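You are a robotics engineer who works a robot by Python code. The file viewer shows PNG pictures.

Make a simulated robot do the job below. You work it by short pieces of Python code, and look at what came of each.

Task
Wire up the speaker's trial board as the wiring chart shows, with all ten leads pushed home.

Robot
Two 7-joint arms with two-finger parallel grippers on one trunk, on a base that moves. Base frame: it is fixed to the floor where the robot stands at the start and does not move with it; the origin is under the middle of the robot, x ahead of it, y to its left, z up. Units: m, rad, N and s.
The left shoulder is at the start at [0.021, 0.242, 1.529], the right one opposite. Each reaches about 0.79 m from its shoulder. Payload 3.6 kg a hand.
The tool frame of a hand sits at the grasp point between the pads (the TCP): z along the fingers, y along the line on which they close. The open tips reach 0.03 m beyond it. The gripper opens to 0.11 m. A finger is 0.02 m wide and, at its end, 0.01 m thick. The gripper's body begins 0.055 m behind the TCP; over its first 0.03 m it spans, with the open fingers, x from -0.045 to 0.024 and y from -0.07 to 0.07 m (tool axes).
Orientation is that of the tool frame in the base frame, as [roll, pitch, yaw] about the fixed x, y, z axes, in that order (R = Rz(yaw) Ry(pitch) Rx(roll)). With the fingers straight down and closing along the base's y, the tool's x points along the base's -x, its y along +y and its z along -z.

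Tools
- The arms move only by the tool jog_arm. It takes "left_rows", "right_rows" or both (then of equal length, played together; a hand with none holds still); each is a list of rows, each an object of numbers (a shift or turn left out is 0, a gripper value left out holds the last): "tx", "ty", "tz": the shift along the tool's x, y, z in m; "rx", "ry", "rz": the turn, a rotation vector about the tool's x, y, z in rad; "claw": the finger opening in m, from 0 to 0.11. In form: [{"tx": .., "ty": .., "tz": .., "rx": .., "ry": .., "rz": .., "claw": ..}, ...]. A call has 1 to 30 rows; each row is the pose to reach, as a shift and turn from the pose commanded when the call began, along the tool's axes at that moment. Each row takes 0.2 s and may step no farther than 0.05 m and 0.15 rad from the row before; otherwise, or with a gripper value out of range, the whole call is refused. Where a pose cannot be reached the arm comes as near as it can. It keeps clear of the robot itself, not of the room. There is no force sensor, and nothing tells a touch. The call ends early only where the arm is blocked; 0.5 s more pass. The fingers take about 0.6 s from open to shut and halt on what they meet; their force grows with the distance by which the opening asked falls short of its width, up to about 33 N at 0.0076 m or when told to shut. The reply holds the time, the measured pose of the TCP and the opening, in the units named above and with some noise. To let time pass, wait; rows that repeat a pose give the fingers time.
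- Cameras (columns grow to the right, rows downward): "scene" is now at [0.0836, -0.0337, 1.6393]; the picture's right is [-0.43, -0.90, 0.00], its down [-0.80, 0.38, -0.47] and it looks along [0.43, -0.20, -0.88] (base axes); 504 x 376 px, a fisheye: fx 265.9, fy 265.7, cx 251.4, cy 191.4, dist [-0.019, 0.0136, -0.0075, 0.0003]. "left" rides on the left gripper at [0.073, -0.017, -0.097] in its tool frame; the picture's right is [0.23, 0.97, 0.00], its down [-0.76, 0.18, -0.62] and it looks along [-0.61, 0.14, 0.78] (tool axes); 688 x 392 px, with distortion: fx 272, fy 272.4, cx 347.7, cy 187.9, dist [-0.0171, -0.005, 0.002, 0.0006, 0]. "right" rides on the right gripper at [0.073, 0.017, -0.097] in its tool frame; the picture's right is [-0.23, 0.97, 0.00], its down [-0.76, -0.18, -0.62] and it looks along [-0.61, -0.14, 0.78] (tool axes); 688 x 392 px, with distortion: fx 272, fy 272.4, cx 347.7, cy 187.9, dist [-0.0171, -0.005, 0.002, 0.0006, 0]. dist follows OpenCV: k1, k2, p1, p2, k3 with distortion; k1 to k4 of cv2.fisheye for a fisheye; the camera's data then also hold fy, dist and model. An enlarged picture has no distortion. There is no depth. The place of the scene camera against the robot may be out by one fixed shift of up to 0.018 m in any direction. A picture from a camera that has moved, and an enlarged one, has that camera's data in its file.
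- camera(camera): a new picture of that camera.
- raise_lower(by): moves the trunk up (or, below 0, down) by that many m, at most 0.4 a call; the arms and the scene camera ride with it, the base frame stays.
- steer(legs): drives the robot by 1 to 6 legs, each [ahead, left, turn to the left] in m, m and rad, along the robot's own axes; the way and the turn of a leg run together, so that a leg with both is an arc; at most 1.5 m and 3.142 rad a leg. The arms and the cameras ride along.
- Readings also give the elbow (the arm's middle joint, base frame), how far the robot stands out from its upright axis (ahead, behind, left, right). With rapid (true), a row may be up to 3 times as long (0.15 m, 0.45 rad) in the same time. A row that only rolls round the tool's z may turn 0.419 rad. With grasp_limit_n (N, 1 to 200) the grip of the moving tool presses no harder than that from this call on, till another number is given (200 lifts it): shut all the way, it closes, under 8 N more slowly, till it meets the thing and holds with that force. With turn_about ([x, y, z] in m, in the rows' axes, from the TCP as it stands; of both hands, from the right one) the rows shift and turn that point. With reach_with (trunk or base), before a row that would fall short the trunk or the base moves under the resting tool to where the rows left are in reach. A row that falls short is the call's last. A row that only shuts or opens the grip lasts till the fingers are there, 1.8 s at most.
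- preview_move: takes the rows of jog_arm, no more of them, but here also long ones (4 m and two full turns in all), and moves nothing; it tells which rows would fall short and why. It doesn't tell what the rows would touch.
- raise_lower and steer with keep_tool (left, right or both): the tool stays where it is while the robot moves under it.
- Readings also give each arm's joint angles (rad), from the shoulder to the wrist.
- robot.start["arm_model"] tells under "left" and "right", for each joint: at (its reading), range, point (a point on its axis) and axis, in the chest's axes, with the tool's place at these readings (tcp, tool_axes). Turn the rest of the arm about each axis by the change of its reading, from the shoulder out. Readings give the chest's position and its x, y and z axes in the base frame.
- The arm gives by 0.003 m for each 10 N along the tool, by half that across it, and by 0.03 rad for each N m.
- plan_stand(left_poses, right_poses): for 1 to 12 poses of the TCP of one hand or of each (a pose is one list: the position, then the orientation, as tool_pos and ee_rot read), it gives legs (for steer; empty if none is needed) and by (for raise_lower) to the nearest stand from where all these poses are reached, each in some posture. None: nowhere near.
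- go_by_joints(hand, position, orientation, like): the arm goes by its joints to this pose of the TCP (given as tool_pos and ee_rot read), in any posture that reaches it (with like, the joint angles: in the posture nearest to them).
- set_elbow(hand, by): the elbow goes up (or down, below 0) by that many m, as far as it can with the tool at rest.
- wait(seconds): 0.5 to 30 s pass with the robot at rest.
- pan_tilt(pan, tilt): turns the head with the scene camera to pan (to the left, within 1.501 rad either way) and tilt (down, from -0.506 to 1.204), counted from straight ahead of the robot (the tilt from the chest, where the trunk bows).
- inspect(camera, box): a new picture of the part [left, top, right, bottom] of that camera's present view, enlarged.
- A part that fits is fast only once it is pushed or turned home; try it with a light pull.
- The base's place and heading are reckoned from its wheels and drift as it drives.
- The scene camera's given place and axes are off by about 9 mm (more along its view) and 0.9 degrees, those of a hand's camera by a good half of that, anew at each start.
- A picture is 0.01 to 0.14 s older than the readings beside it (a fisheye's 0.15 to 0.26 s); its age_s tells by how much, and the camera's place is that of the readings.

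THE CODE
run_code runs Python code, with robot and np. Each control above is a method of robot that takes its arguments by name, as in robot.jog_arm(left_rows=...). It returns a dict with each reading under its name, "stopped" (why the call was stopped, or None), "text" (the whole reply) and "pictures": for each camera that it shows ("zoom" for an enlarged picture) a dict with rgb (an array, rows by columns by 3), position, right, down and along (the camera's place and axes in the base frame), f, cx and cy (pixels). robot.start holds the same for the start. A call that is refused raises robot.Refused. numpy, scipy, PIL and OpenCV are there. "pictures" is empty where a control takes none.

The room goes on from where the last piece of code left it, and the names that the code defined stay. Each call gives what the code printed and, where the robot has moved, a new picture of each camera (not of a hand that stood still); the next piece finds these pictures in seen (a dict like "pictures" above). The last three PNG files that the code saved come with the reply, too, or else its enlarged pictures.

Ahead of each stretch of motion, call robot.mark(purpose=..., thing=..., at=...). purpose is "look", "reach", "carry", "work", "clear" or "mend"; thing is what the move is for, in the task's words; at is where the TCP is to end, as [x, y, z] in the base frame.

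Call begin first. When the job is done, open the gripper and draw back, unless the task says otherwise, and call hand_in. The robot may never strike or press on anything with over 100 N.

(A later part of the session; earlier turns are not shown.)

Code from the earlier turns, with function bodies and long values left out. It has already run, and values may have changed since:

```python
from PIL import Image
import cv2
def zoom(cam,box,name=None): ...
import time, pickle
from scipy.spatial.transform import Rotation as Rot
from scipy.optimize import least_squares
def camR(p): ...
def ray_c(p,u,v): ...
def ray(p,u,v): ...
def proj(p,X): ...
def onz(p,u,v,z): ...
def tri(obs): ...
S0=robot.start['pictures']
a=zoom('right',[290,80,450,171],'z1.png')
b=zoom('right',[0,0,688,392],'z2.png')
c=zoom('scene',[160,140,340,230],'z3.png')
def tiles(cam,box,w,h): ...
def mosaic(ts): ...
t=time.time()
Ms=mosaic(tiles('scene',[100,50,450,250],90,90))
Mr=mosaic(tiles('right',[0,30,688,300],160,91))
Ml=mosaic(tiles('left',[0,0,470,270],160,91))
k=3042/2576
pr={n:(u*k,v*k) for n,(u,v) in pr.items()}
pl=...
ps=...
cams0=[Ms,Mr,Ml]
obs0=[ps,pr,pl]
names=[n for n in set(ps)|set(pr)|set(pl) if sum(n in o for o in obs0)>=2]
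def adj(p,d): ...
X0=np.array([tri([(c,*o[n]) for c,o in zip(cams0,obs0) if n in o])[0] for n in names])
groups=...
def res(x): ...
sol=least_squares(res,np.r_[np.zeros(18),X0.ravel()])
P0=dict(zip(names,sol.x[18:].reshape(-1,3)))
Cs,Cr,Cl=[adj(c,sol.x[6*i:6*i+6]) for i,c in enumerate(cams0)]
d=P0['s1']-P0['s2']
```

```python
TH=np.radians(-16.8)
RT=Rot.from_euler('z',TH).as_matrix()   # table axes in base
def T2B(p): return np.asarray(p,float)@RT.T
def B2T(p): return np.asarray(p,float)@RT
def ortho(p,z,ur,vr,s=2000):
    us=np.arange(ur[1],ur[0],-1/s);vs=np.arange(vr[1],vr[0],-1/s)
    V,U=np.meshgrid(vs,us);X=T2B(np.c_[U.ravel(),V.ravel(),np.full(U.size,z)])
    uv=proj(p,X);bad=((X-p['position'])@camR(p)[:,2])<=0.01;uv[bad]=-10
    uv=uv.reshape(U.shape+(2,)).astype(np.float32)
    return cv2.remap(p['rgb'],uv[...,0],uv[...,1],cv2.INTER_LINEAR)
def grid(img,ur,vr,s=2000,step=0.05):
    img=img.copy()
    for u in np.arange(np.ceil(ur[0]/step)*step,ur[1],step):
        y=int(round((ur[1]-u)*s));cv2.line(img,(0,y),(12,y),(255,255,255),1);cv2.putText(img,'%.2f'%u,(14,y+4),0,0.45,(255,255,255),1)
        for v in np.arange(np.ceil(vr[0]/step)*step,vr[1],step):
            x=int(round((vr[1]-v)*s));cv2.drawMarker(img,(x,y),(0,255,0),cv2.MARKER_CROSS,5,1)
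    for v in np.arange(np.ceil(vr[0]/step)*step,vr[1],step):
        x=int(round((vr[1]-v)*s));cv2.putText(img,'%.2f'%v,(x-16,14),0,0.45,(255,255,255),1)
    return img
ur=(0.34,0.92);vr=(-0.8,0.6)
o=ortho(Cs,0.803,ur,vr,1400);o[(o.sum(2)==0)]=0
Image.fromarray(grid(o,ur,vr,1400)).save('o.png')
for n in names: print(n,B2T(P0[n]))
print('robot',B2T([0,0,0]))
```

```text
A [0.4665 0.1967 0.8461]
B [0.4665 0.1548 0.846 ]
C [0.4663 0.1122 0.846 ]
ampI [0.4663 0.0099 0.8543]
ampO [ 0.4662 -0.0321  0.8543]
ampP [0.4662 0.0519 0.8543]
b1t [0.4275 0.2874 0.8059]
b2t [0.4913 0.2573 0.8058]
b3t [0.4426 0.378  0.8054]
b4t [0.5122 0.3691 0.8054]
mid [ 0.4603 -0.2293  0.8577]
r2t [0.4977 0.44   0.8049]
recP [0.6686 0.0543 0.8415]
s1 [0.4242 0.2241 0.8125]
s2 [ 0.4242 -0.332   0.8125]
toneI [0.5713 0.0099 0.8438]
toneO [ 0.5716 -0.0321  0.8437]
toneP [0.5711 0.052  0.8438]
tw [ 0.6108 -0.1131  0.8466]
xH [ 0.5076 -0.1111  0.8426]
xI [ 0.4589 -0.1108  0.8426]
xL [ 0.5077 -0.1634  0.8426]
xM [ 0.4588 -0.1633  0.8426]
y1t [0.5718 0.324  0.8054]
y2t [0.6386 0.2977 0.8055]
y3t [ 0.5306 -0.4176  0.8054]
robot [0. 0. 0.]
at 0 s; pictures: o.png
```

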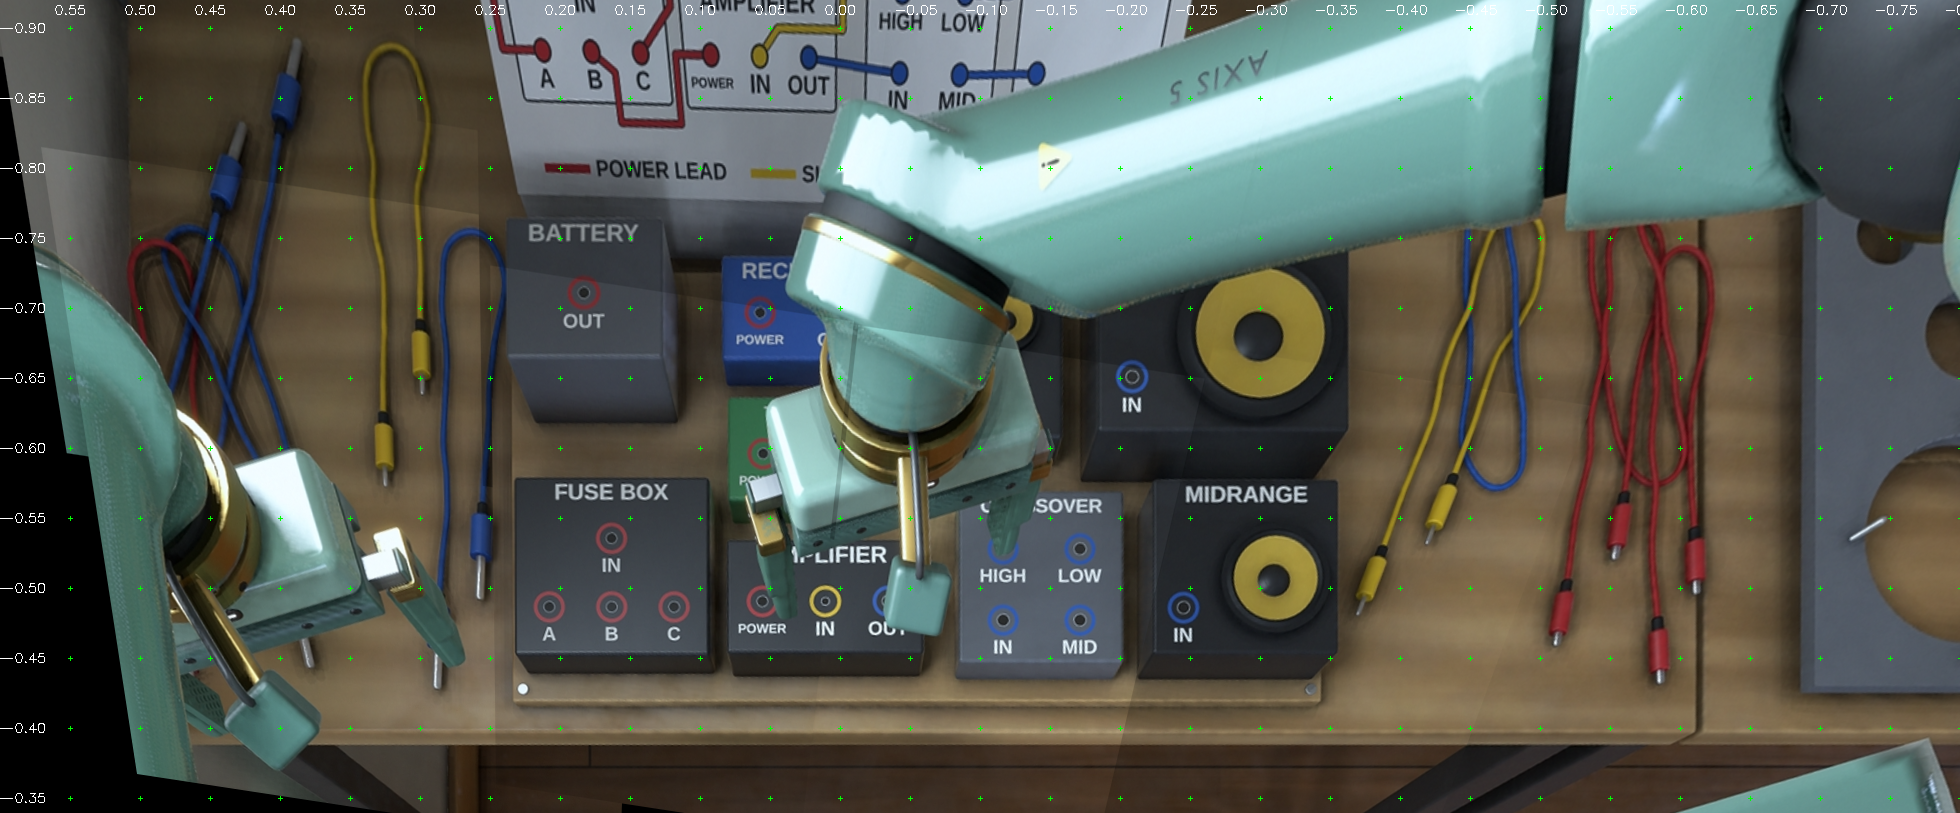

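View /workdir/runs/start0/o.png

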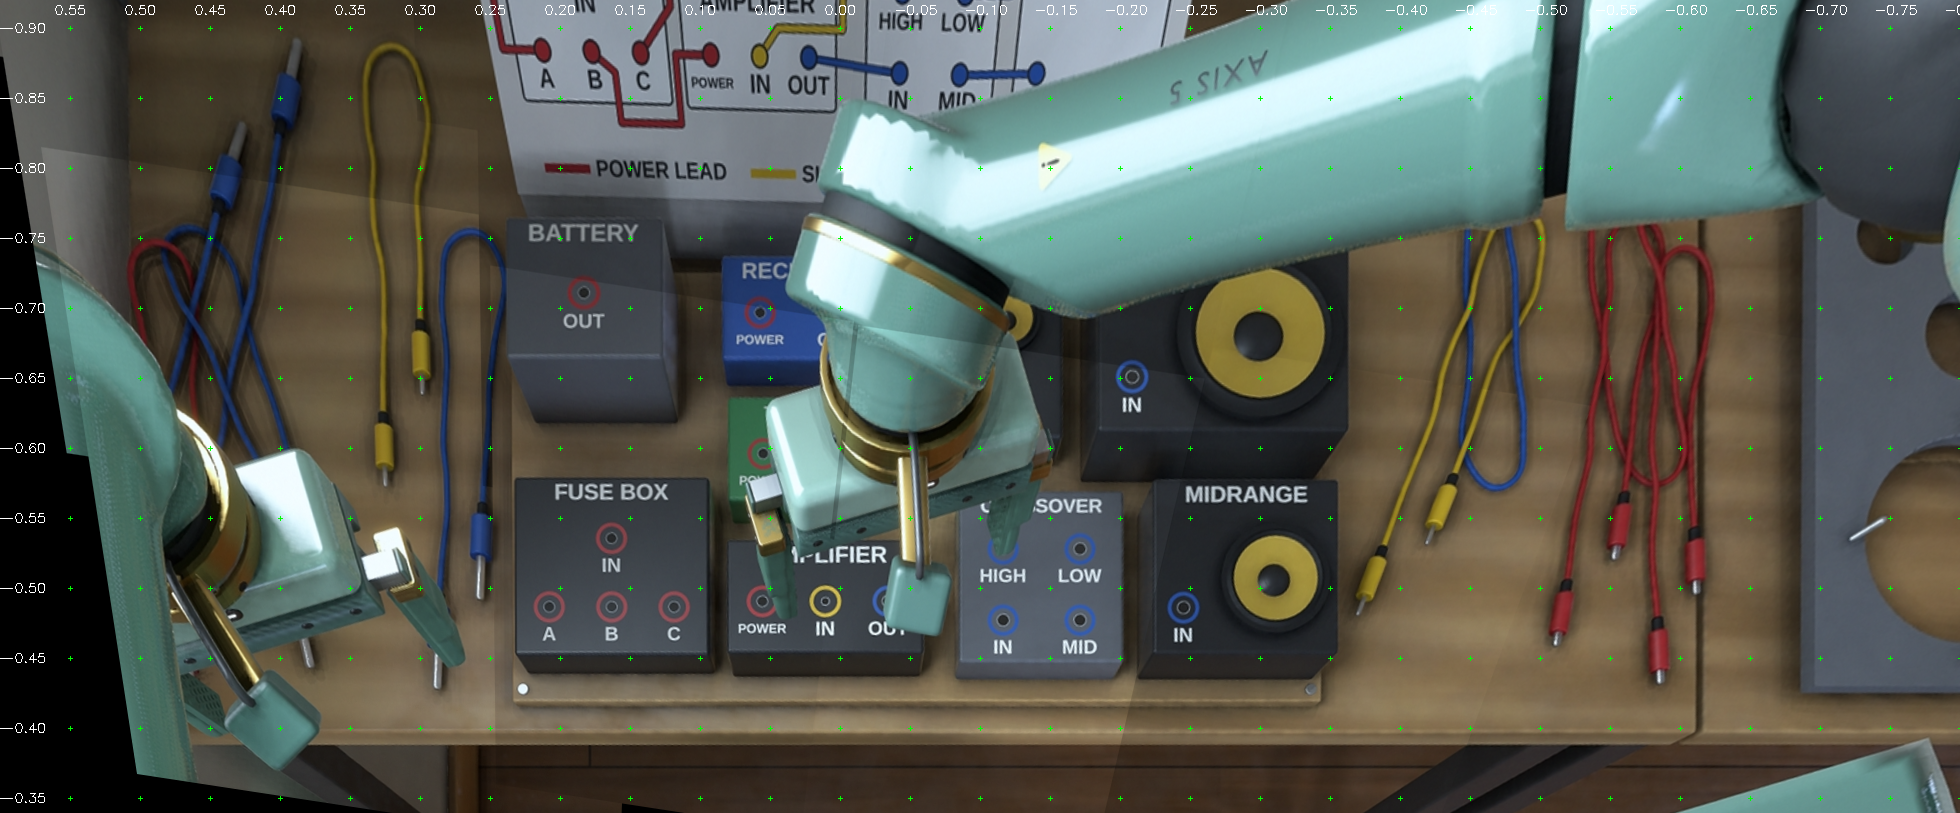

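```python
ZT=0.798
def s2t(u,v,z,c=None): return B2T(onz(c or Cs,u,v,z))
print('table back left',s2t(183,677,ZT),'back',s2t(1060,582,ZT),'left edge',s2t(150,850,ZT))
print('floor wall', [B2T(onz(Cl,u,v,0.0)) for u,v in [(1925,65),(1655,500)]], [B2T(onz(Cl,u,v,0.08)) for u,v in [(1975,65),(1680,520)]])
print('leg foot',B2T(onz(Cl,1715,315,0)),s2t(1245,1255,0),s2t(1295,1250,0))
print('table left edge L',[B2T(onz(Cl,u,v,ZT)) for u,v in [(1945,850),(1715,1090)]])
print('r1t',B2T(onz(Cl,1902,776,.805)),'r1 back',B2T(onz(Cl,1840,860,.805)))
for n,(u,v) in dict(r5t=(366,858),r5b=(318,805),r6t=(404,926),r6b=(347,880),b7t=(543,890),b7b=(485,817),b8t=(545,950),b8b=(490,886)).items(): print(n,B2T(onz(Cr,u*k,v*k,.805)))
# chart corners: assume the top edge spans the same v as the bottom
for z in (0.84,0.86,0.88): print('chart bl',z,s2t(489,775,z))
for z in (1.05,1.1,1.15,1.2): print('chart top',z,s2t(385,361,z),s2t(996,314,z))
print('chart legend',B2T(tri([(Cs,833,659),(Cl,147,1007)])[0]),tri([(Cs,833,659),(Cl,147,1007)])[1])
print('bat corner',B2T(tri([(Cs,482,896),(Cl,1119,967)])[0]),B2T(tri([(Cs,621,881),(Cr,1636*k,775*k)])[0]))
print('woofer cone',B2T(tri([(Cs,1107,792),(Cr,655*k,745*k)])[0]),'corner',B2T(tri([(Cs,1200,845),(Cr,432*k,620*k)])[0]))
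def toolR(zdir,xdir):
    z=np.array(zdir,float);z/=np.linalg.norm(z);x=np.array(xdir,float);x-=z*(x@z);x/=np.linalg.norm(x);return np.c_[x,np.cross(z,x),z]
def pose6(p,R): return list(map(float,p))+list(map(float,Rot.from_matrix(R).as_euler('xyz')))
b=np.radians(45)
for G,hand in [((0.47,0.287),'left'),((0.665,0.3),'left'),((0.46,0.47),'left'),((0.55,-0.55),'right'),((0.51,-0.38),'right')]:
    R=RT@toolR([-np.cos(b),0,-np.sin(b)],[0,0,1]);p=T2B([*G,0.806])-R[:,2]*0.022
    r=robot.plan_stand(**{hand+'_poses':[pose6(p,R)]});print(G,r['text'])
```

```text
table back left [0.9418 0.5098 0.798 ] back [ 0.9357 -0.3159  0.798 ] left edge [0.7484 0.5141 0.798 ]
floor wall [array([0.1847, 0.5188, 0.    ]), array([0.6264, 0.5226, 0.    ])] [array([0.1703, 0.5332, 0.08  ]), array([0.6072, 0.5351, 0.08  ])]
leg foot [0.4408 0.4743 0.    ] [ 0.4489 -0.5747  0.    ] [ 0.4452 -0.645   0.    ]
table left edge L [array([0.4548, 0.5108, 0.798 ]), array([0.6402, 0.515 , 0.798 ])]
r1t [0.4303 0.4639 0.805 ] r1 back [0.4783 0.4696 0.805 ]
r5t [ 0.8164 -0.5338  0.805 ]
r5b [ 0.7703 -0.5345  0.805 ]
r6t [ 0.8849 -0.5472  0.805 ]
r6b [ 0.8388 -0.556   0.805 ]
b7t [ 0.8405 -0.4469  0.805 ]
b7b [ 0.7741 -0.4499  0.805 ]
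b8t [ 0.9057 -0.4727  0.805 ]
b8b [ 0.8387 -0.4761  0.805 ]
chart bl 0.84 [0.75   0.2183 0.84  ]
chart bl 0.86 [0.7335 0.2126 0.86  ]
chart bl 0.88 [0.717  0.2069 0.88  ]
chart top 1.05 [0.9921 0.2383 1.05  ] [ 0.9764 -0.2389  1.05  ]
chart top 1.1 [0.9155 0.2172 1.1   ] [ 0.9011 -0.2193  1.1   ]
chart top 1.15 [0.8388 0.1962 1.15  ] [ 0.8258 -0.1997  1.15  ]
chart top 1.2 [0.7622 0.1751 1.2   ] [ 0.7505 -0.1802  1.2   ]
chart legend [ 0.7648 -0.0753  0.9129] [0.00013339656347126727, 0.0001333965634713385]
bat corner [0.6011 0.2124 0.8881] [0.5886 0.1048 0.9004]
woofer cone [ 0.6298 -0.2738  0.8746] corner [ 0.5715 -0.3332  0.8721]
(0.47, 0.287) legs: [[0.15, -0.075, 0.0]]
by: -0.4
(0.665, 0.3) legs: [[0.15, -0.075, 0.0], [0.0, 0.0, -0.524]]
by: -0.5
(0.46, 0.47) legs: [[0.075, 0.0, 0.0]]
by: -0.6
(0.55, -0.55) legs: [[0.15, -0.15, 0.0]]
by: -0.4
(0.51, -0.38) legs: []
by: -0.6
at 0 s; pictures: scene
```

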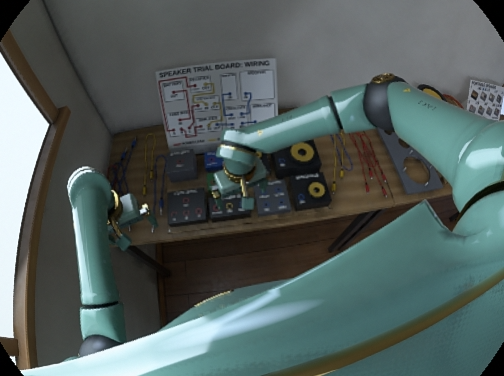

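```python
AM={h:{k:np.array(v,float) for k,v in robot.start['arm_model'][h].items()} for h in('left','right')}
def rodr(a,t):
    K=np.array([[0,-a[2],a[1]],[a[2],0,-a[0]],[-a[1],a[0],0]]);return np.eye(3)+np.sin(t)*K+(1-np.cos(t))*K@K
for h in AM:
    AM[h]['axis']/=np.linalg.norm(AM[h]['axis'],axis=1)[:,None]
    U,_,Vt=np.linalg.svd(AM[h]['tool_axes'].T);AM[h]['R']=U@Vt
def fk(h,q):
    m=AM[h];R=np.eye(3);t=np.zeros(3);P=[];A=[]
    for i in range(7):
        p=m['point'][i];P.append(R@p+t);A.append(R@m['axis'][i])
        Ri=rodr(m['axis'][i],q[i]-m['at'][i]);t=t+R@(p-Ri@p);R=R@Ri
    return R@m['tcp']+t,R@m['R'],np.array(P),np.array(A)
for h in AM:
    p,R,P,A=fk(h,AM[h]['at']);print(h,np.linalg.norm(P[3]-P[1]),np.linalg.norm(P[5]-P[3]),np.linalg.norm(p-P[5]))
    print(fk(h,np.zeros(7)))
# window
def onv(c,u,v,vv):
    d=B2T(ray(c,u,v));o=B2T(c['position']);return o+d*(vv-o[1])/d[1]
Sc=adj(S0['scene'],sol.x[:6])
for px in [(68,110),(58,108),(50,125),(38,260),(20,200),(30,70),(40,340)]: print(px,onv(Sc,*px,0.53),onv(Sc,*px,0.50))
z=zoom('scene',[0,40,150,376],'z1.png')
z=zoom('scene',[100,200,400,376],'z2.png')
z=zoom('scene',[380,60,504,260],'z3.png')
```

```text
left 0.31331806523084493 0.28952820242594673 0.1900012894693086
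(array([ 0.0197,  0.2417, -0.7898]), array([[-1.    ,  0.0002,  0.0003],
       [ 0.0002,  1.    ,  0.    ],
       [-0.0003,  0.    , -1.    ]]), array([[ 0.0195,  0.1738,  0.0002],
       [ 0.0195,  0.2418,  0.0002],
       [ 0.0195,  0.2418, -0.0933],
       [ 0.0487,  0.2417, -0.3118],
       [ 0.0196,  0.2417, -0.4039],
       [ 0.0197,  0.2418, -0.5998],
       [ 0.0197,  0.2417, -0.6548]]), array([[ 0.    , -1.    ,  0.0001],
       [ 1.    , -0.    ,  0.0002],
       [-0.0003,  0.0001,  1.    ],
       [-0.0001, -1.    ,  0.0001],
       [-0.0003,  0.0001,  1.    ],
       [-0.0003, -0.8659,  0.5002],
       [-0.0003, -0.    ,  1.    ]]))
right 0.31332441653979026 0.28942157832476834 0.1900012894693086
(array([ 0.0198, -0.2415, -0.7896]), array([[-1.    ,  0.0002,  0.0004],
       [ 0.0002,  1.    , -0.    ],
       [-0.0004, -0.    , -1.    ]]), array([[ 0.0195, -0.1736,  0.0003],
       [ 0.0195, -0.2416,  0.0003],
       [ 0.0195, -0.2417, -0.0933],
       [ 0.0488, -0.2416, -0.3117],
       [ 0.0196, -0.2416, -0.4038],
       [ 0.0197, -0.2416, -0.5996],
       [ 0.0197, -0.2416, -0.6546]]), array([[ 0.    , -1.    ,  0.0001],
       [-1.    ,  0.0001, -0.0003],
       [ 0.0003,  0.    , -1.    ],
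       [ 0.    , -1.    ,  0.    ],
       [ 0.0003, -0.    , -1.    ],
       [ 0.0001, -0.8659, -0.5002],
       [ 0.0004, -0.    , -1.    ]]))
(68, 110) [0.774  0.53   1.1313] [0.7361 0.5    1.1594]
(58, 108) [0.7345 0.53   1.1817] [0.6988 0.5    1.207 ]
(50, 125) [0.6544 0.53   1.1859] [0.6231 0.5    1.211 ]
(38, 260) [0.2605 0.53   1.1029] [0.2512 0.5    1.1326]
(20, 200) [0.3836 0.53   1.2095] [0.3674 0.5    1.2332]
(30, 70) [0.7195 0.53   1.3626] [0.6846 0.5    1.3779]
(40, 340) [0.0501 0.53   1.0882] [0.0524 0.5    1.1187]
at 0 s; pictures: z1.png, z2.png, z3.png
```

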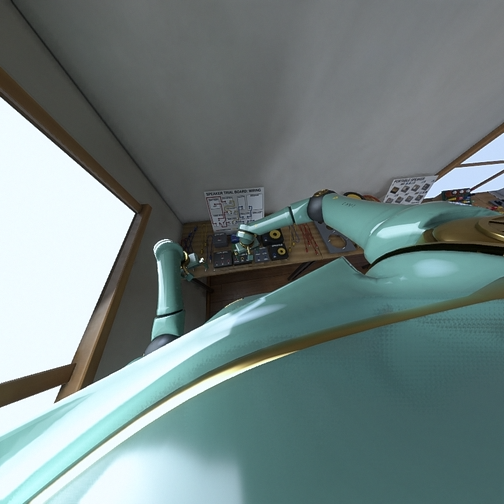

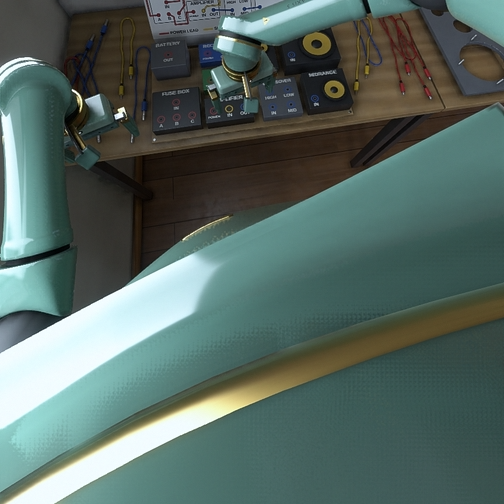

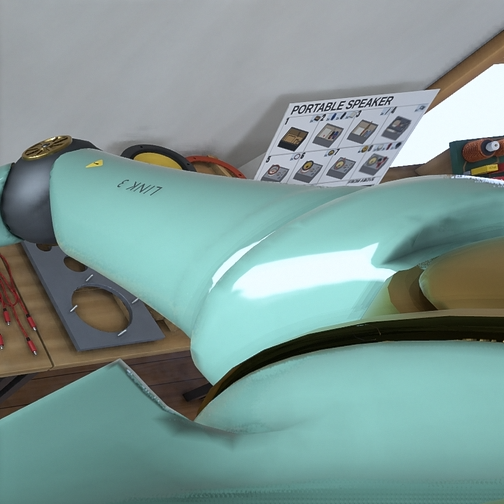

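```python
Z0={}
for h in AM:
    p,R,P,A=fk(h,np.zeros(7));Z0[h]=dict(p=p,R=R,P=P,A=A)
def ang_about(a,x,y):
    x=x-a*(a@x);y=y-a*(a@y);return np.arctan2(a@np.cross(x,y),x@y)
def dec3(R,a1,a2,a3):
    c0=(a1@a2)*(a2@a3);A=a1@a3-c0;B=a1@np.cross(a2,a3);C=a1@R@a3-c0;r=np.hypot(A,B)
    if abs(C)>r: return []
    out=[]
    for s in(1,-1):
        t2=np.arctan2(B,A)+s*np.arccos(C/r);R2=rodr(a2,t2);t1=ang_about(a1,R2@a3,R@a3)
        R3=(rodr(a1,t1)@R2).T@R;t3=ang_about(a3,a2,R3@a2);out.append((np.array([t1,t2,t3])+np.pi)%(2*np.pi)-np.pi)
    return out
def ik_all(h,p,R,psis):
    z=Z0[h];S=z['P'][1];e=z['P'][3]-S;f=z['P'][5]-z['P'][3];A=z['A'];rg=AM[h]['range']
    Rt=R@z['R'].T;W=p-Rt@(z['p']-z['P'][5]);d=W-S;L=np.linalg.norm(d)
    a=e@f;b=e@np.cross(A[3],f);c=(L*L-e@e-f@f)/2;r=np.hypot(a,b)
    if abs(c)>r: return []
    q4=np.arctan2(b,a)+np.arccos(c/r)
    if not rg[3,0]<q4<rg[3,1]: return []
    R4=rodr(A[3],q4);w=e+R4@f;w/=np.linalg.norm(w);n=e-w*(w@e);n/=np.linalg.norm(n);F0=np.c_[w,n,np.cross(w,n)]
    d=d/L;dn=np.array([0,0,-1.]);dn=dn-d*(d@dn);dn/=np.linalg.norm(dn);out=[];sg=1 if h=='left' else -1
    for psi in psis:   # 0: elbow down, +pi/2: elbow outward
        m=rodr(d,sg*psi)@dn;Rs=np.c_[d,m,np.cross(d,m)]@F0.T
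        for s in dec3(Rs,A[0],A[1],A[2]):
            if (s<rg[:3,0]).any() or (s>rg[:3,1]).any(): continue
            for w_ in dec3((Rs@R4).T@Rt,A[4],A[5],A[6]):
                if (w_<rg[4:,0]).any() or (w_>rg[4:,1]).any(): continue
                out.append((psi,np.r_[s,q4,w_]))
    return out
for h in AM:
    p,R,P,A=fk(h,AM[h]['at'])
    s=ik_all(h,p,R,np.radians(np.arange(-90,180,1)));b_=min(s,key=lambda x:np.abs(x[1]-AM[h]['at']).max());print(h,np.degrees(b_[0]),b_[1],np.abs(fk(h,b_[1])[0]-p).max())
r=robot.preview_move(left_rows=[dict(tx=-0.1,tz=0.1),dict(tx=-0.2,tz=0.25,ry=0.7)]);print({k:v for k,v in r.items() if k!='pictures'})
a=ortho(Cl,0.805,(0.41,0.70),(0.22,0.50),3500)
Image.fromarray(grid(a,(0.41,0.70),(0.22,0.50),3500,0.02)).save('o.png')
```

```text
left -1.0 [ 0.1988 -0.0658 -0.2457  1.6375  0.8484 -2.3349  1.114 ] 4.6676450192351115e-05
right 94.0 [ 1.051   0.4852 -1.8298  1.4797 -2.3922  1.2518 -2.3063] 1.3523733353115741e-05
{'stopped': None, 'text': 'left hand would fall short: row 2 (row 2: the arm is stretched; short by 0.173 m and 0.663 rad; the last pose is in reach with the trunk moved by -0.5 m; with reach_with the robot looks for a place from which the rows are in reach)', 'left hand would fall short': 'row 2 (row 2: the arm is stretched; short by 0.173 m and 0.663 rad; the last pose is in reach with the trunk moved by -0.5 m; with reach_with the robot looks for a place from which the rows are in reach)'}
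at 0 s; pictures: scene, o.png
```

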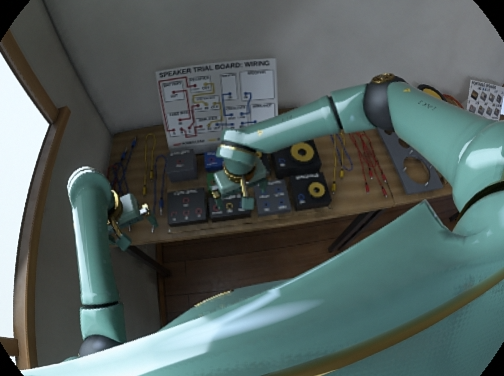

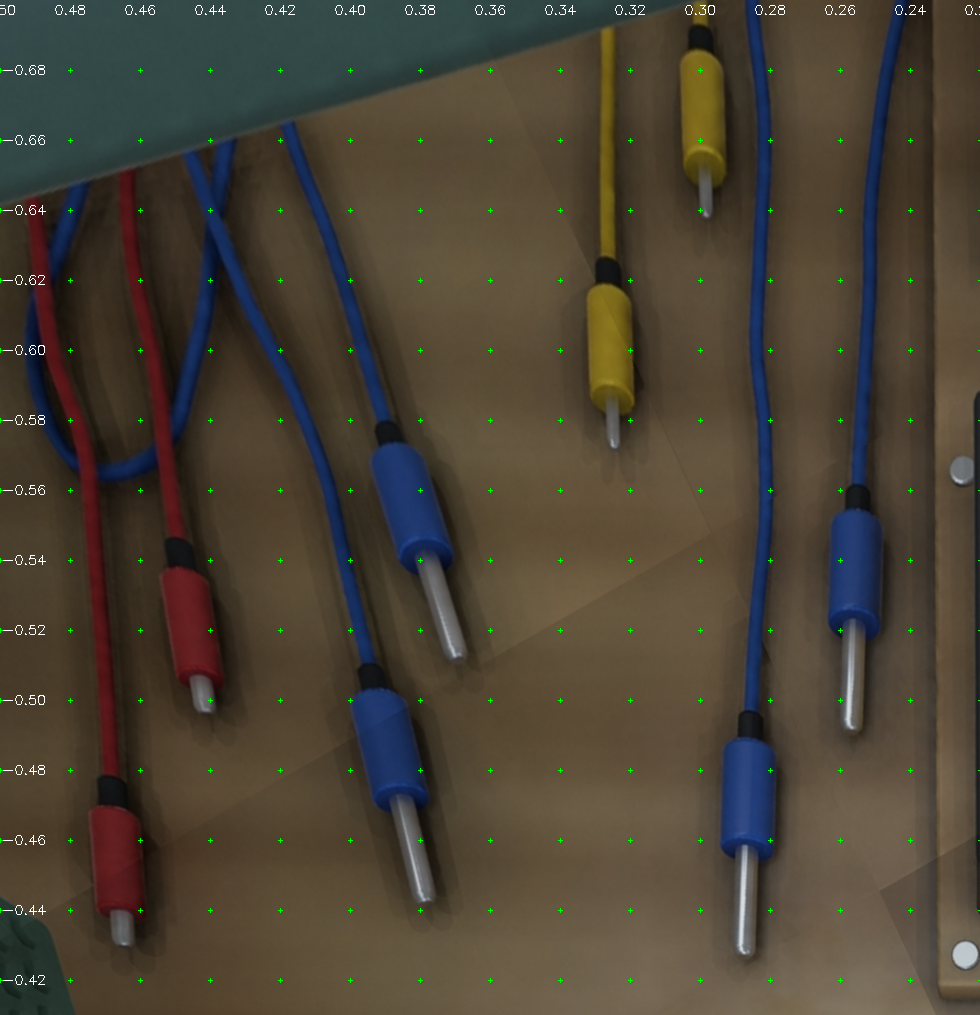

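```python
UP=np.array([0,0,1.])
def gtool(b,dep=0.006):  # point on plug axis, tool frame
    return np.array([-0.01,0,0.03])+dep*np.array([np.cos(b),0,-np.sin(b)])
def graspR(pdir,n,b):
    p=np.array(pdir,float);p/=np.linalg.norm(p);n=np.array(n,float);n-=p*(n@p);n/=np.linalg.norm(n)
    z=np.cos(b)*p-np.sin(b)*n;x=np.sin(b)*p+np.cos(b)*n;return np.c_[x,np.cross(z,x),z]
def pickpose(G,yaw,b,roll=0):
    p=np.array([np.cos(yaw),np.sin(yaw),0]);R=graspR(p,rodr(p,roll)@UP,b);return np.array(G)-R@gtool(b),R
def inspose(Sk,hyaw,b,up=0.018):
    R=graspR(-UP,[np.cos(hyaw),np.sin(hyaw),0],b)
    # camera (+x) lies under the hand, toward h; body leans toward h
    z=-np.cos(b)*UP-np.sin(b)*np.array([np.cos(hyaw),np.sin(hyaw),0]);return np.array(Sk)+up*UP-R@gtool(b),R
PS=np.radians(np.arange(-30,170,10))
def margin(h,q): 
    rg=AM[h]['range'];return np.minimum(q-rg[:,0],rg[:,1]-q)
def best(h,pose,st,allsol=False):
    Rc=Rot.from_euler('z',st[2]).as_matrix();c=np.array([st[0],st[1],st[3]])
    s=ik_all(h,Rc.T@(pose[0]-c),Rc.T@pose[1],PS);o=[]
    for psi,q in s:
        E=Rc@fk(h,q)[2][3]+c
        if E[1]>0.43 or E[2]<0.98: continue
        m=margin(h,q);m[3]=min(m[3],q[3]-0.2);o.append((m.min(),np.degrees(psi),q,E))
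    if allsol: return o
    return max(o,key=lambda x:x[0]) if o else None
d2r=np.radians
picksL={'b1':((0.475,0.287,.805),181),'y':((0.603,0.325,.805),182),'b2':((0.489,0.389,.805),193),'r':((0.524,0.445,.805),189),'b3':((0.785,0.438,.805),-14)}
for bb in (40,45):
  for u0 in (0.15,0.2):
    for z in (1.15,1.25,1.33):
        for v0,ph in ((0.05,0),(0.12,0),(0.12,15)):
            o=[best('left',pickpose(G,d2r(y),d2r(bb)),(u0,v0,d2r(ph),z)) for G,y in picksL.values()]
            print(bb,u0,z,v0,ph,[None if x is None else (round(x[0],2),int(round(x[1]))) for x in o])
```

```text
40 0.15 1.15 0.05 0 [None, None, None, None, None]
40 0.15 1.15 0.12 0 [None, None, None, None, None]
40 0.15 1.15 0.12 15 [(np.float64(0.27), 90), None, None, None, None]
40 0.15 1.25 0.05 0 [(np.float64(0.33), 80), None, (np.float64(0.27), 130), None, (np.float64(0.55), -10)]
40 0.15 1.25 0.12 0 [(np.float64(0.35), 70), None, None, None, (np.float64(0.46), -10)]
40 0.15 1.25 0.12 15 [None, None, None, None, None]
40 0.15 1.33 0.05 0 [None, None, None, None, None]
40 0.15 1.33 0.12 0 [None, None, None, None, None]
40 0.15 1.33 0.12 15 [None, None, None, None, None]
40 0.2 1.15 0.05 0 [None, (np.float64(0.44), 120), None, None, None]
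40 0.2 1.15 0.12 0 [None, (np.float64(0.35), 110), None, None, None]
40 0.2 1.15 0.12 15 [None, None, None, None, None]
40 0.2 1.25 0.05 0 [(np.float64(0.18), 120), None, None, None, (np.float64(0.5), -10)]
40 0.2 1.25 0.12 0 [None, None, None, None, (np.float64(0.24), -30)]
40 0.2 1.25 0.12 15 [(np.float64(0.34), 70), None, None, None, (np.float64(0.39), 0)]
40 0.2 1.33 0.05 0 [(np.float64(0.6), 80), None, (np.float64(0.43), 70), None, (np.float64(0.42), -30)]
40 0.2 1.33 0.12 0 [(np.float64(0.63), 70), None, None, None, (np.float64(0.58), 10)]
40 0.2 1.33 0.12 15 [None, None, None, None, None]
45 0.15 1.15 0.05 0 [None, None, None, None, None]
45 0.15 1.15 0.12 0 [None, None, None, None, None]
45 0.15 1.15 0.12 15 [(np.float64(0.03), 140), None, None, None, (np.float64(0.18), -30)]
45 0.15 1.25 0.05 0 [(np.float64(0.44), 80), None, None, None, (np.float64(0.52), -20)]
45 0.15 1.25 0.12 0 [None, None, None, None, (np.float64(0.39), -20)]
45 0.15 1.25 0.12 15 [(np.float64(0.29), 70), None, None, None, None]
45 0.15 1.33 0.05 0 [(np.float64(0.49), 60), None, None, None, None]
45 0.15 1.33 0.12 0 [(np.float64(0.42), 40), None, (np.float64(0.3), -30), None, None]
45 0.15 1.33 0.12 15 [None, None, None, None, None]
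45 0.2 1.15 0.05 0 [None, (np.float64(0.35), 100), None, None, None]
45 0.2 1.15 0.12 0 [None, (np.float64(0.12), 130), None, None, None]
45 0.2 1.15 0.12 15 [None, None, None, None, None]
45 0.2 1.25 0.05 0 [(np.float64(0.17), 130), None, None, None, (np.float64(0.44), -10)]
45 0.2 1.25 0.12 0 [None, None, None, None, (np.float64(0.32), -20)]
45 0.2 1.25 0.12 15 [(np.float64(0.27), 60), None, None, (np.float64(0.13), -30), (np.float64(0.32), -10)]
45 0.2 1.33 0.05 0 [(np.float64(0.69), 80), None, (np.float64(0.32), 50), None, (np.float64(0.43), -30)]
45 0.2 1.33 0.12 0 [(np.float64(0.45), 50), None, None, (np.float64(0.36), -30), (np.float64(0.5), 0)]
45 0.2 1.33 0.12 15 [(np.float64(0.22), 30), None, None, None, None]
at 0 s; pictures: none, as the robot has not moved
```

```python
def poseof(S,h): return np.array(S[h+'_tool_pos'],float),Rot.from_euler('xyz',S[h+'_ee_rot']).as_matrix()
for h,C,M in (('right',Cr,Mr),('left',Cl,Ml)):
    p,R=poseof(robot.start,h);print(h,'nominal',R.T@(M['position']-p),'adj',R.T@(C['position']-p));print(R.T@camR(M))
def ontool_y(h,C,u,v,y):
    p,R=poseof(robot.start,h);o=R.T@(C['position']-p);d=R.T@ray(C,u,v);return o+d*(y-o[1])/d[1]
for C in (Mr,Cr):
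    print([ontool_y('right',C,u*k,v*k,-0.055) for u,v in [(952,516),(1000,605),(880,915),(750,925)]])
    print([ontool_y('right',C,u*k,v*k,0.055) for u,v in [(1675,375),(1675,490),(1850,785),(1945,765)]])
for C in (Ml,Cl):
    print([ontool_y('left',C,u,v,-0.055) for u,v in [(1082,487),(1088,640),(850,955),(670,925)]],[ontool_y('left',C,u,v,0.055) for u,v in [(2003,688),(1938,810)]])
img=Ms['rgb'].copy()
def drawbox(img,C,p,R,lo,hi,col):
    c=np.array([[x,y,z] for x in(lo[0],hi[0]) for y in(lo[1],hi[1]) for z in(lo[2],hi[2])]);uv=proj(C,c@R.T+p)
    for i in range(8):
        for j in range(i):
            if bin(i^j).count('1')==1: cv2.line(img,tuple(map(int,uv[i])),tuple(map(int,uv[j])),col,1,cv2.LINE_AA)
HB=[((-0.024,-0.058,-0.10),(0.024,0.058,-0.055)),((0.055,-0.0,-0.12),(0.09,0.035,-0.085)),((-0.01,0.055,-0.045),(0.01,0.065,0.03)),((-0.01,-0.065,-0.045),(0.01,-0.055,0.03))]
for h in('right','left'):
    p,R=poseof(robot.start,h)
    for i,(lo,hi) in enumerate(HB):
        if i==1 and h=='left': lo,hi=(lo[0],-hi[1],lo[2]),(hi[0],-lo[1],hi[2])
        drawbox(img,Cs,p,R,lo,hi,(255,0,0))
    for z in(-0.11,-0.14,-0.19):
        t=np.linspace(0,6.3,40);uv=proj(Cs,np.c_[0.045*np.cos(t),0.045*np.sin(t),np.full(40,z)]@R.T+p);cv2.polylines(img,[uv.astype(np.int32)],False,(255,255,0),1)
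Image.fromarray(cv2.resize(img[640:1300,60:1060],None,fx=1.5,fy=1.5)).save('o.png')
for px in [(200,299),(230,291),(250,290),(170,320),(300,266)]:
    print(px,[onz(Sc,*px,z)[:2] for z in(0.25,0.8,1.45)])
```

```text
right nominal [ 0.0728  0.0173 -0.0969] adj [ 0.0777  0.016  -0.098 ]
[[-0.2289 -0.7611 -0.6069]
 [ 0.9734 -0.1791 -0.1426]
 [-0.0001 -0.6235  0.7818]]
left nominal [ 0.0733 -0.0175 -0.0979] adj [ 0.069  -0.0158 -0.0974]
[[ 0.2267 -0.7622 -0.6063]
 [ 0.974   0.1778  0.1407]
 [ 0.0006 -0.6224  0.7827]]
[array([ 0.0061, -0.055 ,  0.0259]), array([-0.0116, -0.055 ,  0.0254]), array([-0.0125, -0.055 , -0.0321]), array([ 0.0045, -0.055 , -0.0439])]
[array([0.0018, 0.055 , 0.031 ]), array([-0.0181,  0.055 ,  0.0308]), array([-0.0161,  0.055 , -0.0306]), array([ 0.0022,  0.055 , -0.0436])]
[array([ 0.0114, -0.055 ,  0.0238]), array([-0.0063, -0.055 ,  0.0236]), array([-0.0074, -0.055 , -0.0334]), array([ 0.0096, -0.055 , -0.0453])]
[array([0.0061, 0.055 , 0.0326]), array([-0.0137,  0.055 ,  0.0317]), array([-0.0119,  0.055 , -0.0305]), array([ 0.0063,  0.055 , -0.0435])]
[array([ 0.0225, -0.055 ,  0.0111]), array([ 0.0053, -0.055 ,  0.0112]), array([ 0.007 , -0.055 , -0.0394]), array([ 0.0231, -0.055 , -0.0534])] [array([0.0127, 0.055 , 0.0315]), array([-0.0076,  0.055 ,  0.0313])]
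[array([ 0.0161, -0.055 ,  0.0154]), array([-0.0016, -0.055 ,  0.0152]), array([ 0.0003, -0.055 , -0.0371]), array([ 0.0169, -0.055 , -0.0514])] [array([0.0087, 0.055 , 0.0295]), array([-0.0113,  0.055 ,  0.0294])]
(200, 299) [array([0.3059, 0.1597]), array([0.2186, 0.0823]), array([ 0.1156, -0.0092])]
(230, 291) [array([ 0.283 , -0.0016]), array([ 0.2049, -0.015 ]), array([ 0.1125, -0.0309])]
(250, 290) [array([ 0.2446, -0.0975]), array([ 0.1817, -0.0729]), array([ 0.1073, -0.0438])]
(170, 320) [array([0.2596, 0.3549]), array([0.1907, 0.2001]), array([0.1093, 0.0171])]
(300, 266) [array([ 0.243 , -0.3913]), array([ 0.1807, -0.2502]), array([ 0.1071, -0.0834])]
at 0 s; pictures: o.png
```

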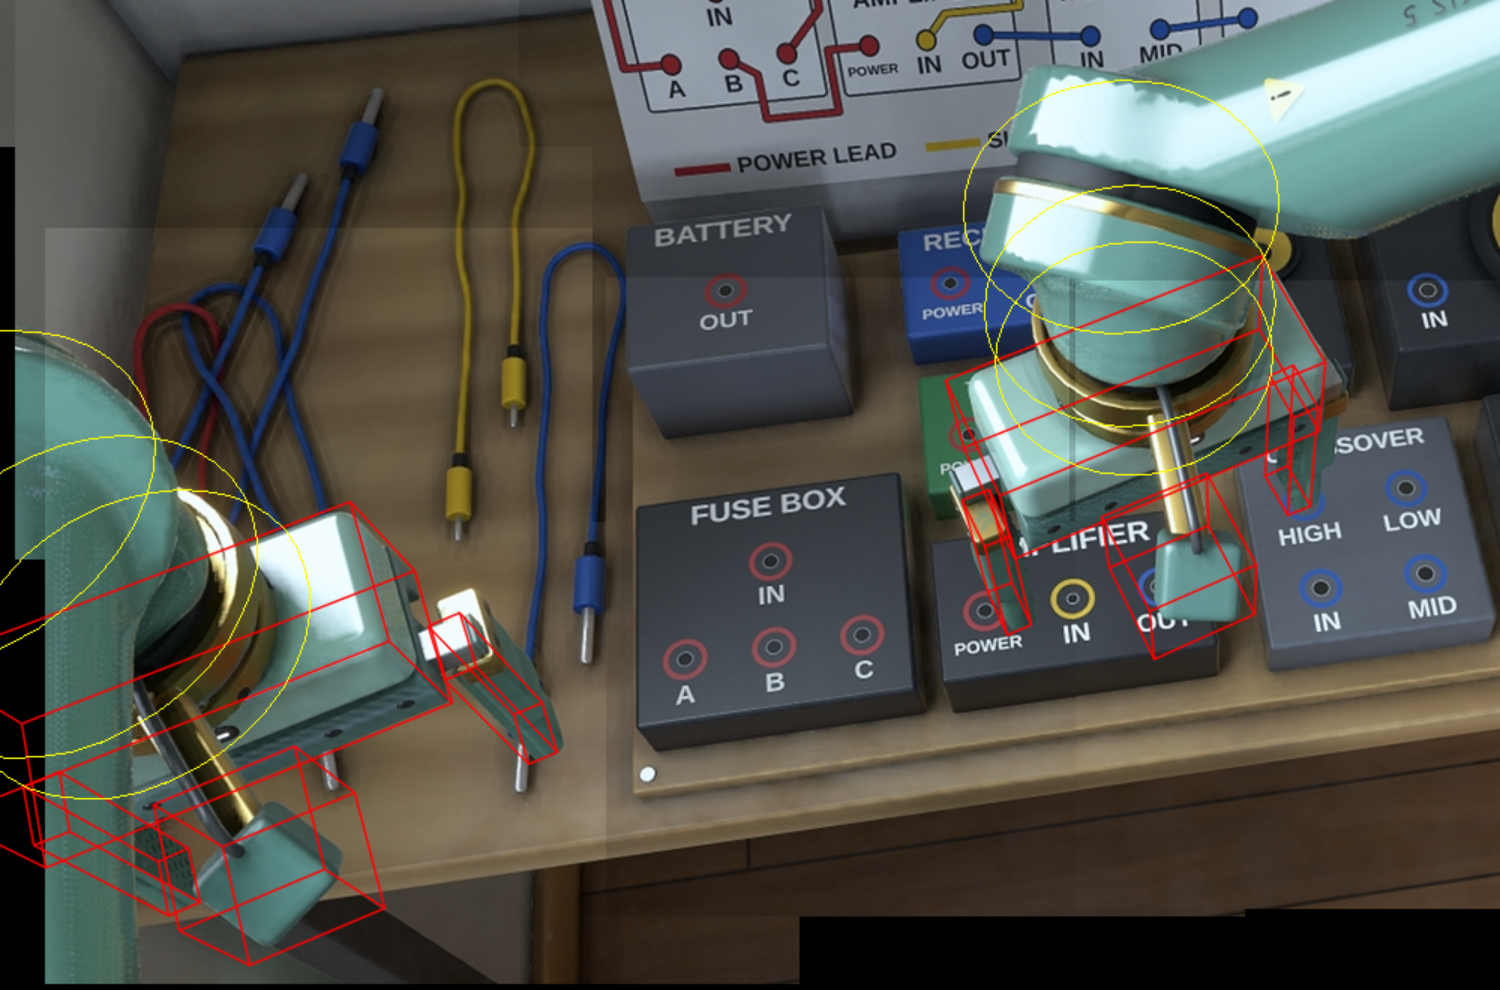

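```python
from scipy.ndimage import gaussian_filter1d
TF={'R':RT.copy(),'t':np.zeros(3)}
def T2B(p): return np.asarray(p,float)@TF['R'].T+TF['t']
def B2T(p): return (np.asarray(p,float)-TF['t'])@TF['R']
ST={'S':robot.start}
def upd(r):
    if 'left_tool_pos' in r: ST['S']=r
    if r.get('stopped'): print('STOPPED:',r['stopped'])
    return r
def cur(h):
    p,R=poseof(ST['S'],h);return B2T(p),TF['R'].T@R
def chest():
    S=ST['S'];Rc=np.array(S['chest axes'],float).T;U,_,Vt=np.linalg.svd(Rc);return B2T(S['chest position']),TF['R'].T@U@Vt
def status():
    S=ST['S'];c,Rc=chest()
    print('t',S['t'],'chest',c,'ypr',np.degrees(Rot.from_matrix(Rc).as_euler('ZYX')).round(1),'out',S['stands out'])
    for h in('left','right'):
        p,R=cur(h);print(h,p,'z',R[:,2].round(3),'x',R[:,0].round(3),'w',S[h+'_grip_width'],'q',np.round(S[h+'_joint angles'],2),'E',B2T(S[h+'_elbow']).round(3))
BOX={'table':((0.39,-2,0.76),(0.945,0.512,0.798)),'board':((0.415,-0.34,0.79),(0.72,0.233,0.811)),'fuse':((0.432,0.09,0.8),(0.553,0.22,0.846)),'amp':((0.432,-0.055,0.8),(0.507,0.075,0.854)),
'xo':((0.43,-0.19,0.8),(0.545,-0.082,0.843)),'mid':((0.428,-0.332,0.8),(0.545,-0.208,0.858)),'midc':((0.445,-0.33,0.8),(0.52,-0.255,0.868)),'bat':((0.595,0.108,0.8),(0.70,0.216,0.89)),'tone':((0.54,-0.055,0.8),(0.607,0.075,0.844)),
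'rec':((0.636,-0.012,0.8),(0.705,0.078,0.8415)),'tw':((0.578,-0.145,0.8),(0.69,-0.08,0.847)),'woo':((0.57,-0.335,0.8),(0.70,-0.168,0.872)),'wooc':((0.58,-0.33,0.8),(0.69,-0.22,0.884)),
'lwall':((-2,0.528,0),(2,1,3)),'sill':((-1,0.485,1.10),(0.79,0.6,1.21)),'jamb':((0.68,0.50,1.1),(0.79,0.6,2.5)),'bwall':((0.948,-2,0),(2,1,3)),'baffle':((0.42,-0.92,0.79),(0.85,-0.68,0.85))}
PLUGGED={}
def envdist(X):
    D=[];N=[]
    for n,(lo,hi) in list(BOX.items())+[('plug_'+n,(s+[-.007,-.007,0],s+[.007,.007,.04])) for n,s in PLUGGED.items()]:
        q=np.maximum(np.array(lo)-X,X-np.array(hi));D.append(np.linalg.norm(np.maximum(q,0),axis=1)+np.minimum(q.max(1),0));N.append(n)
    a=np.array([0.16,0,0.26]);Lc=np.linalg.norm(a);a/=Lc;nn=np.array([a[2],0,-a[0]]);Y=X-[0.728,0,0.86]
    q=np.c_[np.abs(Y@a-Lc/2+0.03)-Lc/2-0.04,np.abs(Y[:,1])-0.23,np.abs(Y@nn-0.05)-0.05];D.append(np.linalg.norm(np.maximum(q,0),axis=1)+np.minimum(q.max(1),0));N.append('chart')
    return np.array(D),N
def boxpts(lo,hi,s=0.012):
    g=[np.linspace(a,b,max(2,int(np.ceil((b-a)/s))+1)) for a,b in zip(lo,hi)];P=np.array(np.meshgrid(*g)).reshape(3,-1).T
    return P[((np.abs(P-lo)<1e-9)|(np.abs(P-hi)<1e-9)).any(1)]
def handpts(h,w):
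    s=1 if h=='right' else -1;t=np.linspace(0,2*np.pi,16,endpoint=False)
    parts={'tip':np.r_[boxpts((-.01,w/2,0.008),(.01,w/2+.01,.03),.007),boxpts((-.01,-w/2-.01,0.008),(.01,-w/2,.03),.007)],
     'finger':np.r_[boxpts((-.012,w/2,-.055),(.012,w/2+.016,.008)),boxpts((-.012,-w/2-.016,-.055),(.012,-w/2,.008))],
     'body':boxpts((-.045,-.058,-.10),(.024,.058,-.055)),'cam':np.r_[boxpts((.057,s*.018-.018,-.122),(.093,s*.018+.018,-.086)),boxpts((.03,s*.012-.008,-.122),(.06,s*.012+.008,-.105))],
     'wrist':np.concatenate([np.c_[r*np.cos(t),r*np.sin(t),np.full(16,z)] for z,r in((-.115,.042),(-.14,.045),(-.165,.055),(-.19,.055),(-.215,.05),(-.24,.03))])}
    return parts
def clear(h,pose,w):
    o={}
    for n,P in handpts(h,w).items():
        D,N=envdist(P@pose[1].T+pose[0]);i=D.min(1).argmin();o[n]=(round(float(D[i].min()),4),N[i])
    return o
from scipy.spatial import cKDTree
def allpts(h,pose,w): return np.concatenate(list(handpts(h,w).values()))@pose[1].T+pose[0]
def handgap(pl,wl,pr_,wr): return float(cKDTree(allpts('left',pl,wl)).query(allpts('right',pr_,wr))[0].min())
def dense(h,wps,vmax,wmax,sm):
    p,R=cur(h);w=ST.get('w'+h,0.11);P=[p];Q=[Rot.from_matrix(R)];W=[w];c=[0.]
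    for x in wps:
        p1,R1=np.array(x[0],float),Rot.from_matrix(x[1]);w1=x[2] if len(x)>2 and x[2] is not None else W[-1];sp=x[3] if len(x)>3 else 1.
        p0,R0,w0=P[-1],Q[-1],W[-1];rv=(R0.inv()*R1).as_rotvec()
        T=max(np.linalg.norm(p1-p0)/vmax,np.linalg.norm(rv)/wmax,abs(w1-w0)/0.12,0.02)/sp;n=max(2,int(T/0.01))
        for s in np.arange(1,n+1)/n: P.append(p0+s*(p1-p0));Q.append(R0*Rot.from_rotvec(s*rv));W.append(w0+s*(w1-w0))
    q=np.array([x.as_quat() for x in Q])
    for i in range(1,len(q)):
        if q[i]@q[i-1]<0:q[i]*=-1
    A=np.c_[np.array(P),q,W];pad=int(2.2*sm/0.01)
    A=np.r_[np.repeat(A[:1],pad,0),A,np.repeat(A[-1:],pad,0)]
    return gaussian_filter1d(A,sm/0.01,axis=0,mode='nearest',truncate=2.2)
def plan(left=None,right=None,vmax=0.2,wmax=0.65,sm=0.2):
    D={h:dense(h,w,vmax,wmax,sm) for h,w in(('left',left),('right',right)) if w}
    n=max(1,int(np.ceil(max(len(a) for a in D.values())*0.01/0.2)));out={}
    for h,A in D.items():
        x=np.arange(1,n+1)/n*(len(A)-1);B=np.array([np.interp(x,np.arange(len(A)),A[:,j]) for j in range(8)]).T
        out[h]=[(b[:3],Rot.from_quat(b[3:7]).as_matrix(),float(np.clip(b[7],0,0.11))) for b in B]
    return out
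def rows(base,seq):
    p0,R0=base;o=[]
    for p,R,w in seq:
        t=R0.T@(p-p0);r=Rot.from_matrix(R0.T@R).as_rotvec();o.append(dict(tx=float(t[0]),ty=float(t[1]),tz=float(t[2]),rx=float(r[0]),ry=float(r[1]),rz=float(r[2]),claw=w))
    return o
def check(pl,verbose=True):
    n=len(next(iter(pl.values())))
    for h,seq in pl.items():
        worst={}
        for i,(p,R,w) in enumerate(seq):
            for k_,v in clear(h,(p,R),max(w,0.004)).items():
                if k_ not in worst or v[0]<worst[k_][0]: worst[k_]=(v[0],v[1],i)
        print(h,n,'rows',worst)
    g=lambda h,i:(pl[h][i][:2],pl[h][i][2]) if h in pl else (cur(h),ST['S'][h+'_grip_width'])
    print('hand gap',round(min(handgap(*g('left',i),*g('right',i)) for i in range(0,n,2)),3))
    a={h+'_rows':rows(cur(h),seq[::-1][::int(np.ceil(n/30))][::-1]) for h,seq in pl.items()}
    print(robot.preview_move(**a)['text'])
def run(pl,**kw):
    n=len(next(iter(pl.values())));base={h:cur(h) for h in pl}
    for i in range(0,n,30):
        r=upd(robot.jog_arm(**{h+'_rows':rows(base[h],s[i:i+30]) for h,s in pl.items()},**kw))
        for h,s in pl.items(): base[h]=s[i:i+30][-1][:2];ST['w'+h]=s[i:i+30][-1][2]
        if r['stopped']: print(r['text']);break
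    for h in pl:
        p,R=cur(h);print(h,'end err mm',((p-base[h][0])*1000).round(1),'deg',np.degrees(Rot.from_matrix(R@base[h][1].T).as_rotvec()).round(2),'w',r[h+'_grip_width'])
    return r
def mark(purpose,thing,p): robot.mark(purpose=purpose,thing=thing,at=[float(x) for x in T2B(p)])
def Rdown(yaw=0,tilt=0): return Rot.from_euler('z',yaw).as_matrix()@Rot.from_euler('y',-tilt).as_matrix()@np.diag([-1.,1,-1])
def Rins(hy,b): return graspR(-UP,[np.cos(hy),np.sin(hy),0],b)
print(Rins(d2r(180),d2r(35)),Rdown(0,d2r(35)))
c,Rc=chest()
pl=plan(left=[(c+Rc@[0.44,0.19,-0.27],Rc@Rdown(0,d2r(25)),0.03)],right=[(c+Rc@[0.33,-0.2,-0.2],Rc@Rins(d2r(-125),d2r(35)),0.045)])
check(pl);status()
```

```text
[[-0.8192  0.      0.5736]
 [ 0.      1.     -0.    ]
 [-0.5736  0.     -0.8192]] [[-0.8192  0.      0.5736]
 [ 0.      1.      0.    ]
 [-0.5736  0.     -0.8192]]
left 14 rows {'tip': (0.1468, 'sill', 10), 'finger': (0.1458, 'sill', 9), 'body': (0.1428, 'sill', 6), 'cam': (0.2239, 'sill', 9), 'wrist': (0.1837, 'lwall', 13)}
right 14 rows {'tip': (0.1554, 'amp', 0), 'finger': (0.1772, 'amp', 0), 'body': (0.2389, 'amp', 0), 'cam': (0.2805, 'amp', 0), 'wrist': (0.2989, 'amp', 0)}
hand gap 0.147
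every row is in reach
t 0.0 chest [0.0013 0.0013 1.5296] ypr [16.8  0.2  0. ] out [0.444, 0.275, 0.298, 0.435]
left [0.3282 0.2497 1.0885] z [ 0.001  0.001 -1.   ] x [-0.957 -0.29  -0.001] w 0.1099 q [ 0.2  -0.06 -0.25  1.64  0.85 -2.34  1.12] E [0.043 0.235 1.233]
right [ 0.4102 -0.0272  1.0368] z [-0.001 -0.001 -1.   ] x [-0.957 -0.29   0.001] w 0.1099 q [ 1.04  0.49 -1.82  1.48 -2.4   1.26 -2.31] E [ 0.36  -0.271  1.379]
at 0 s; pictures: scene
```

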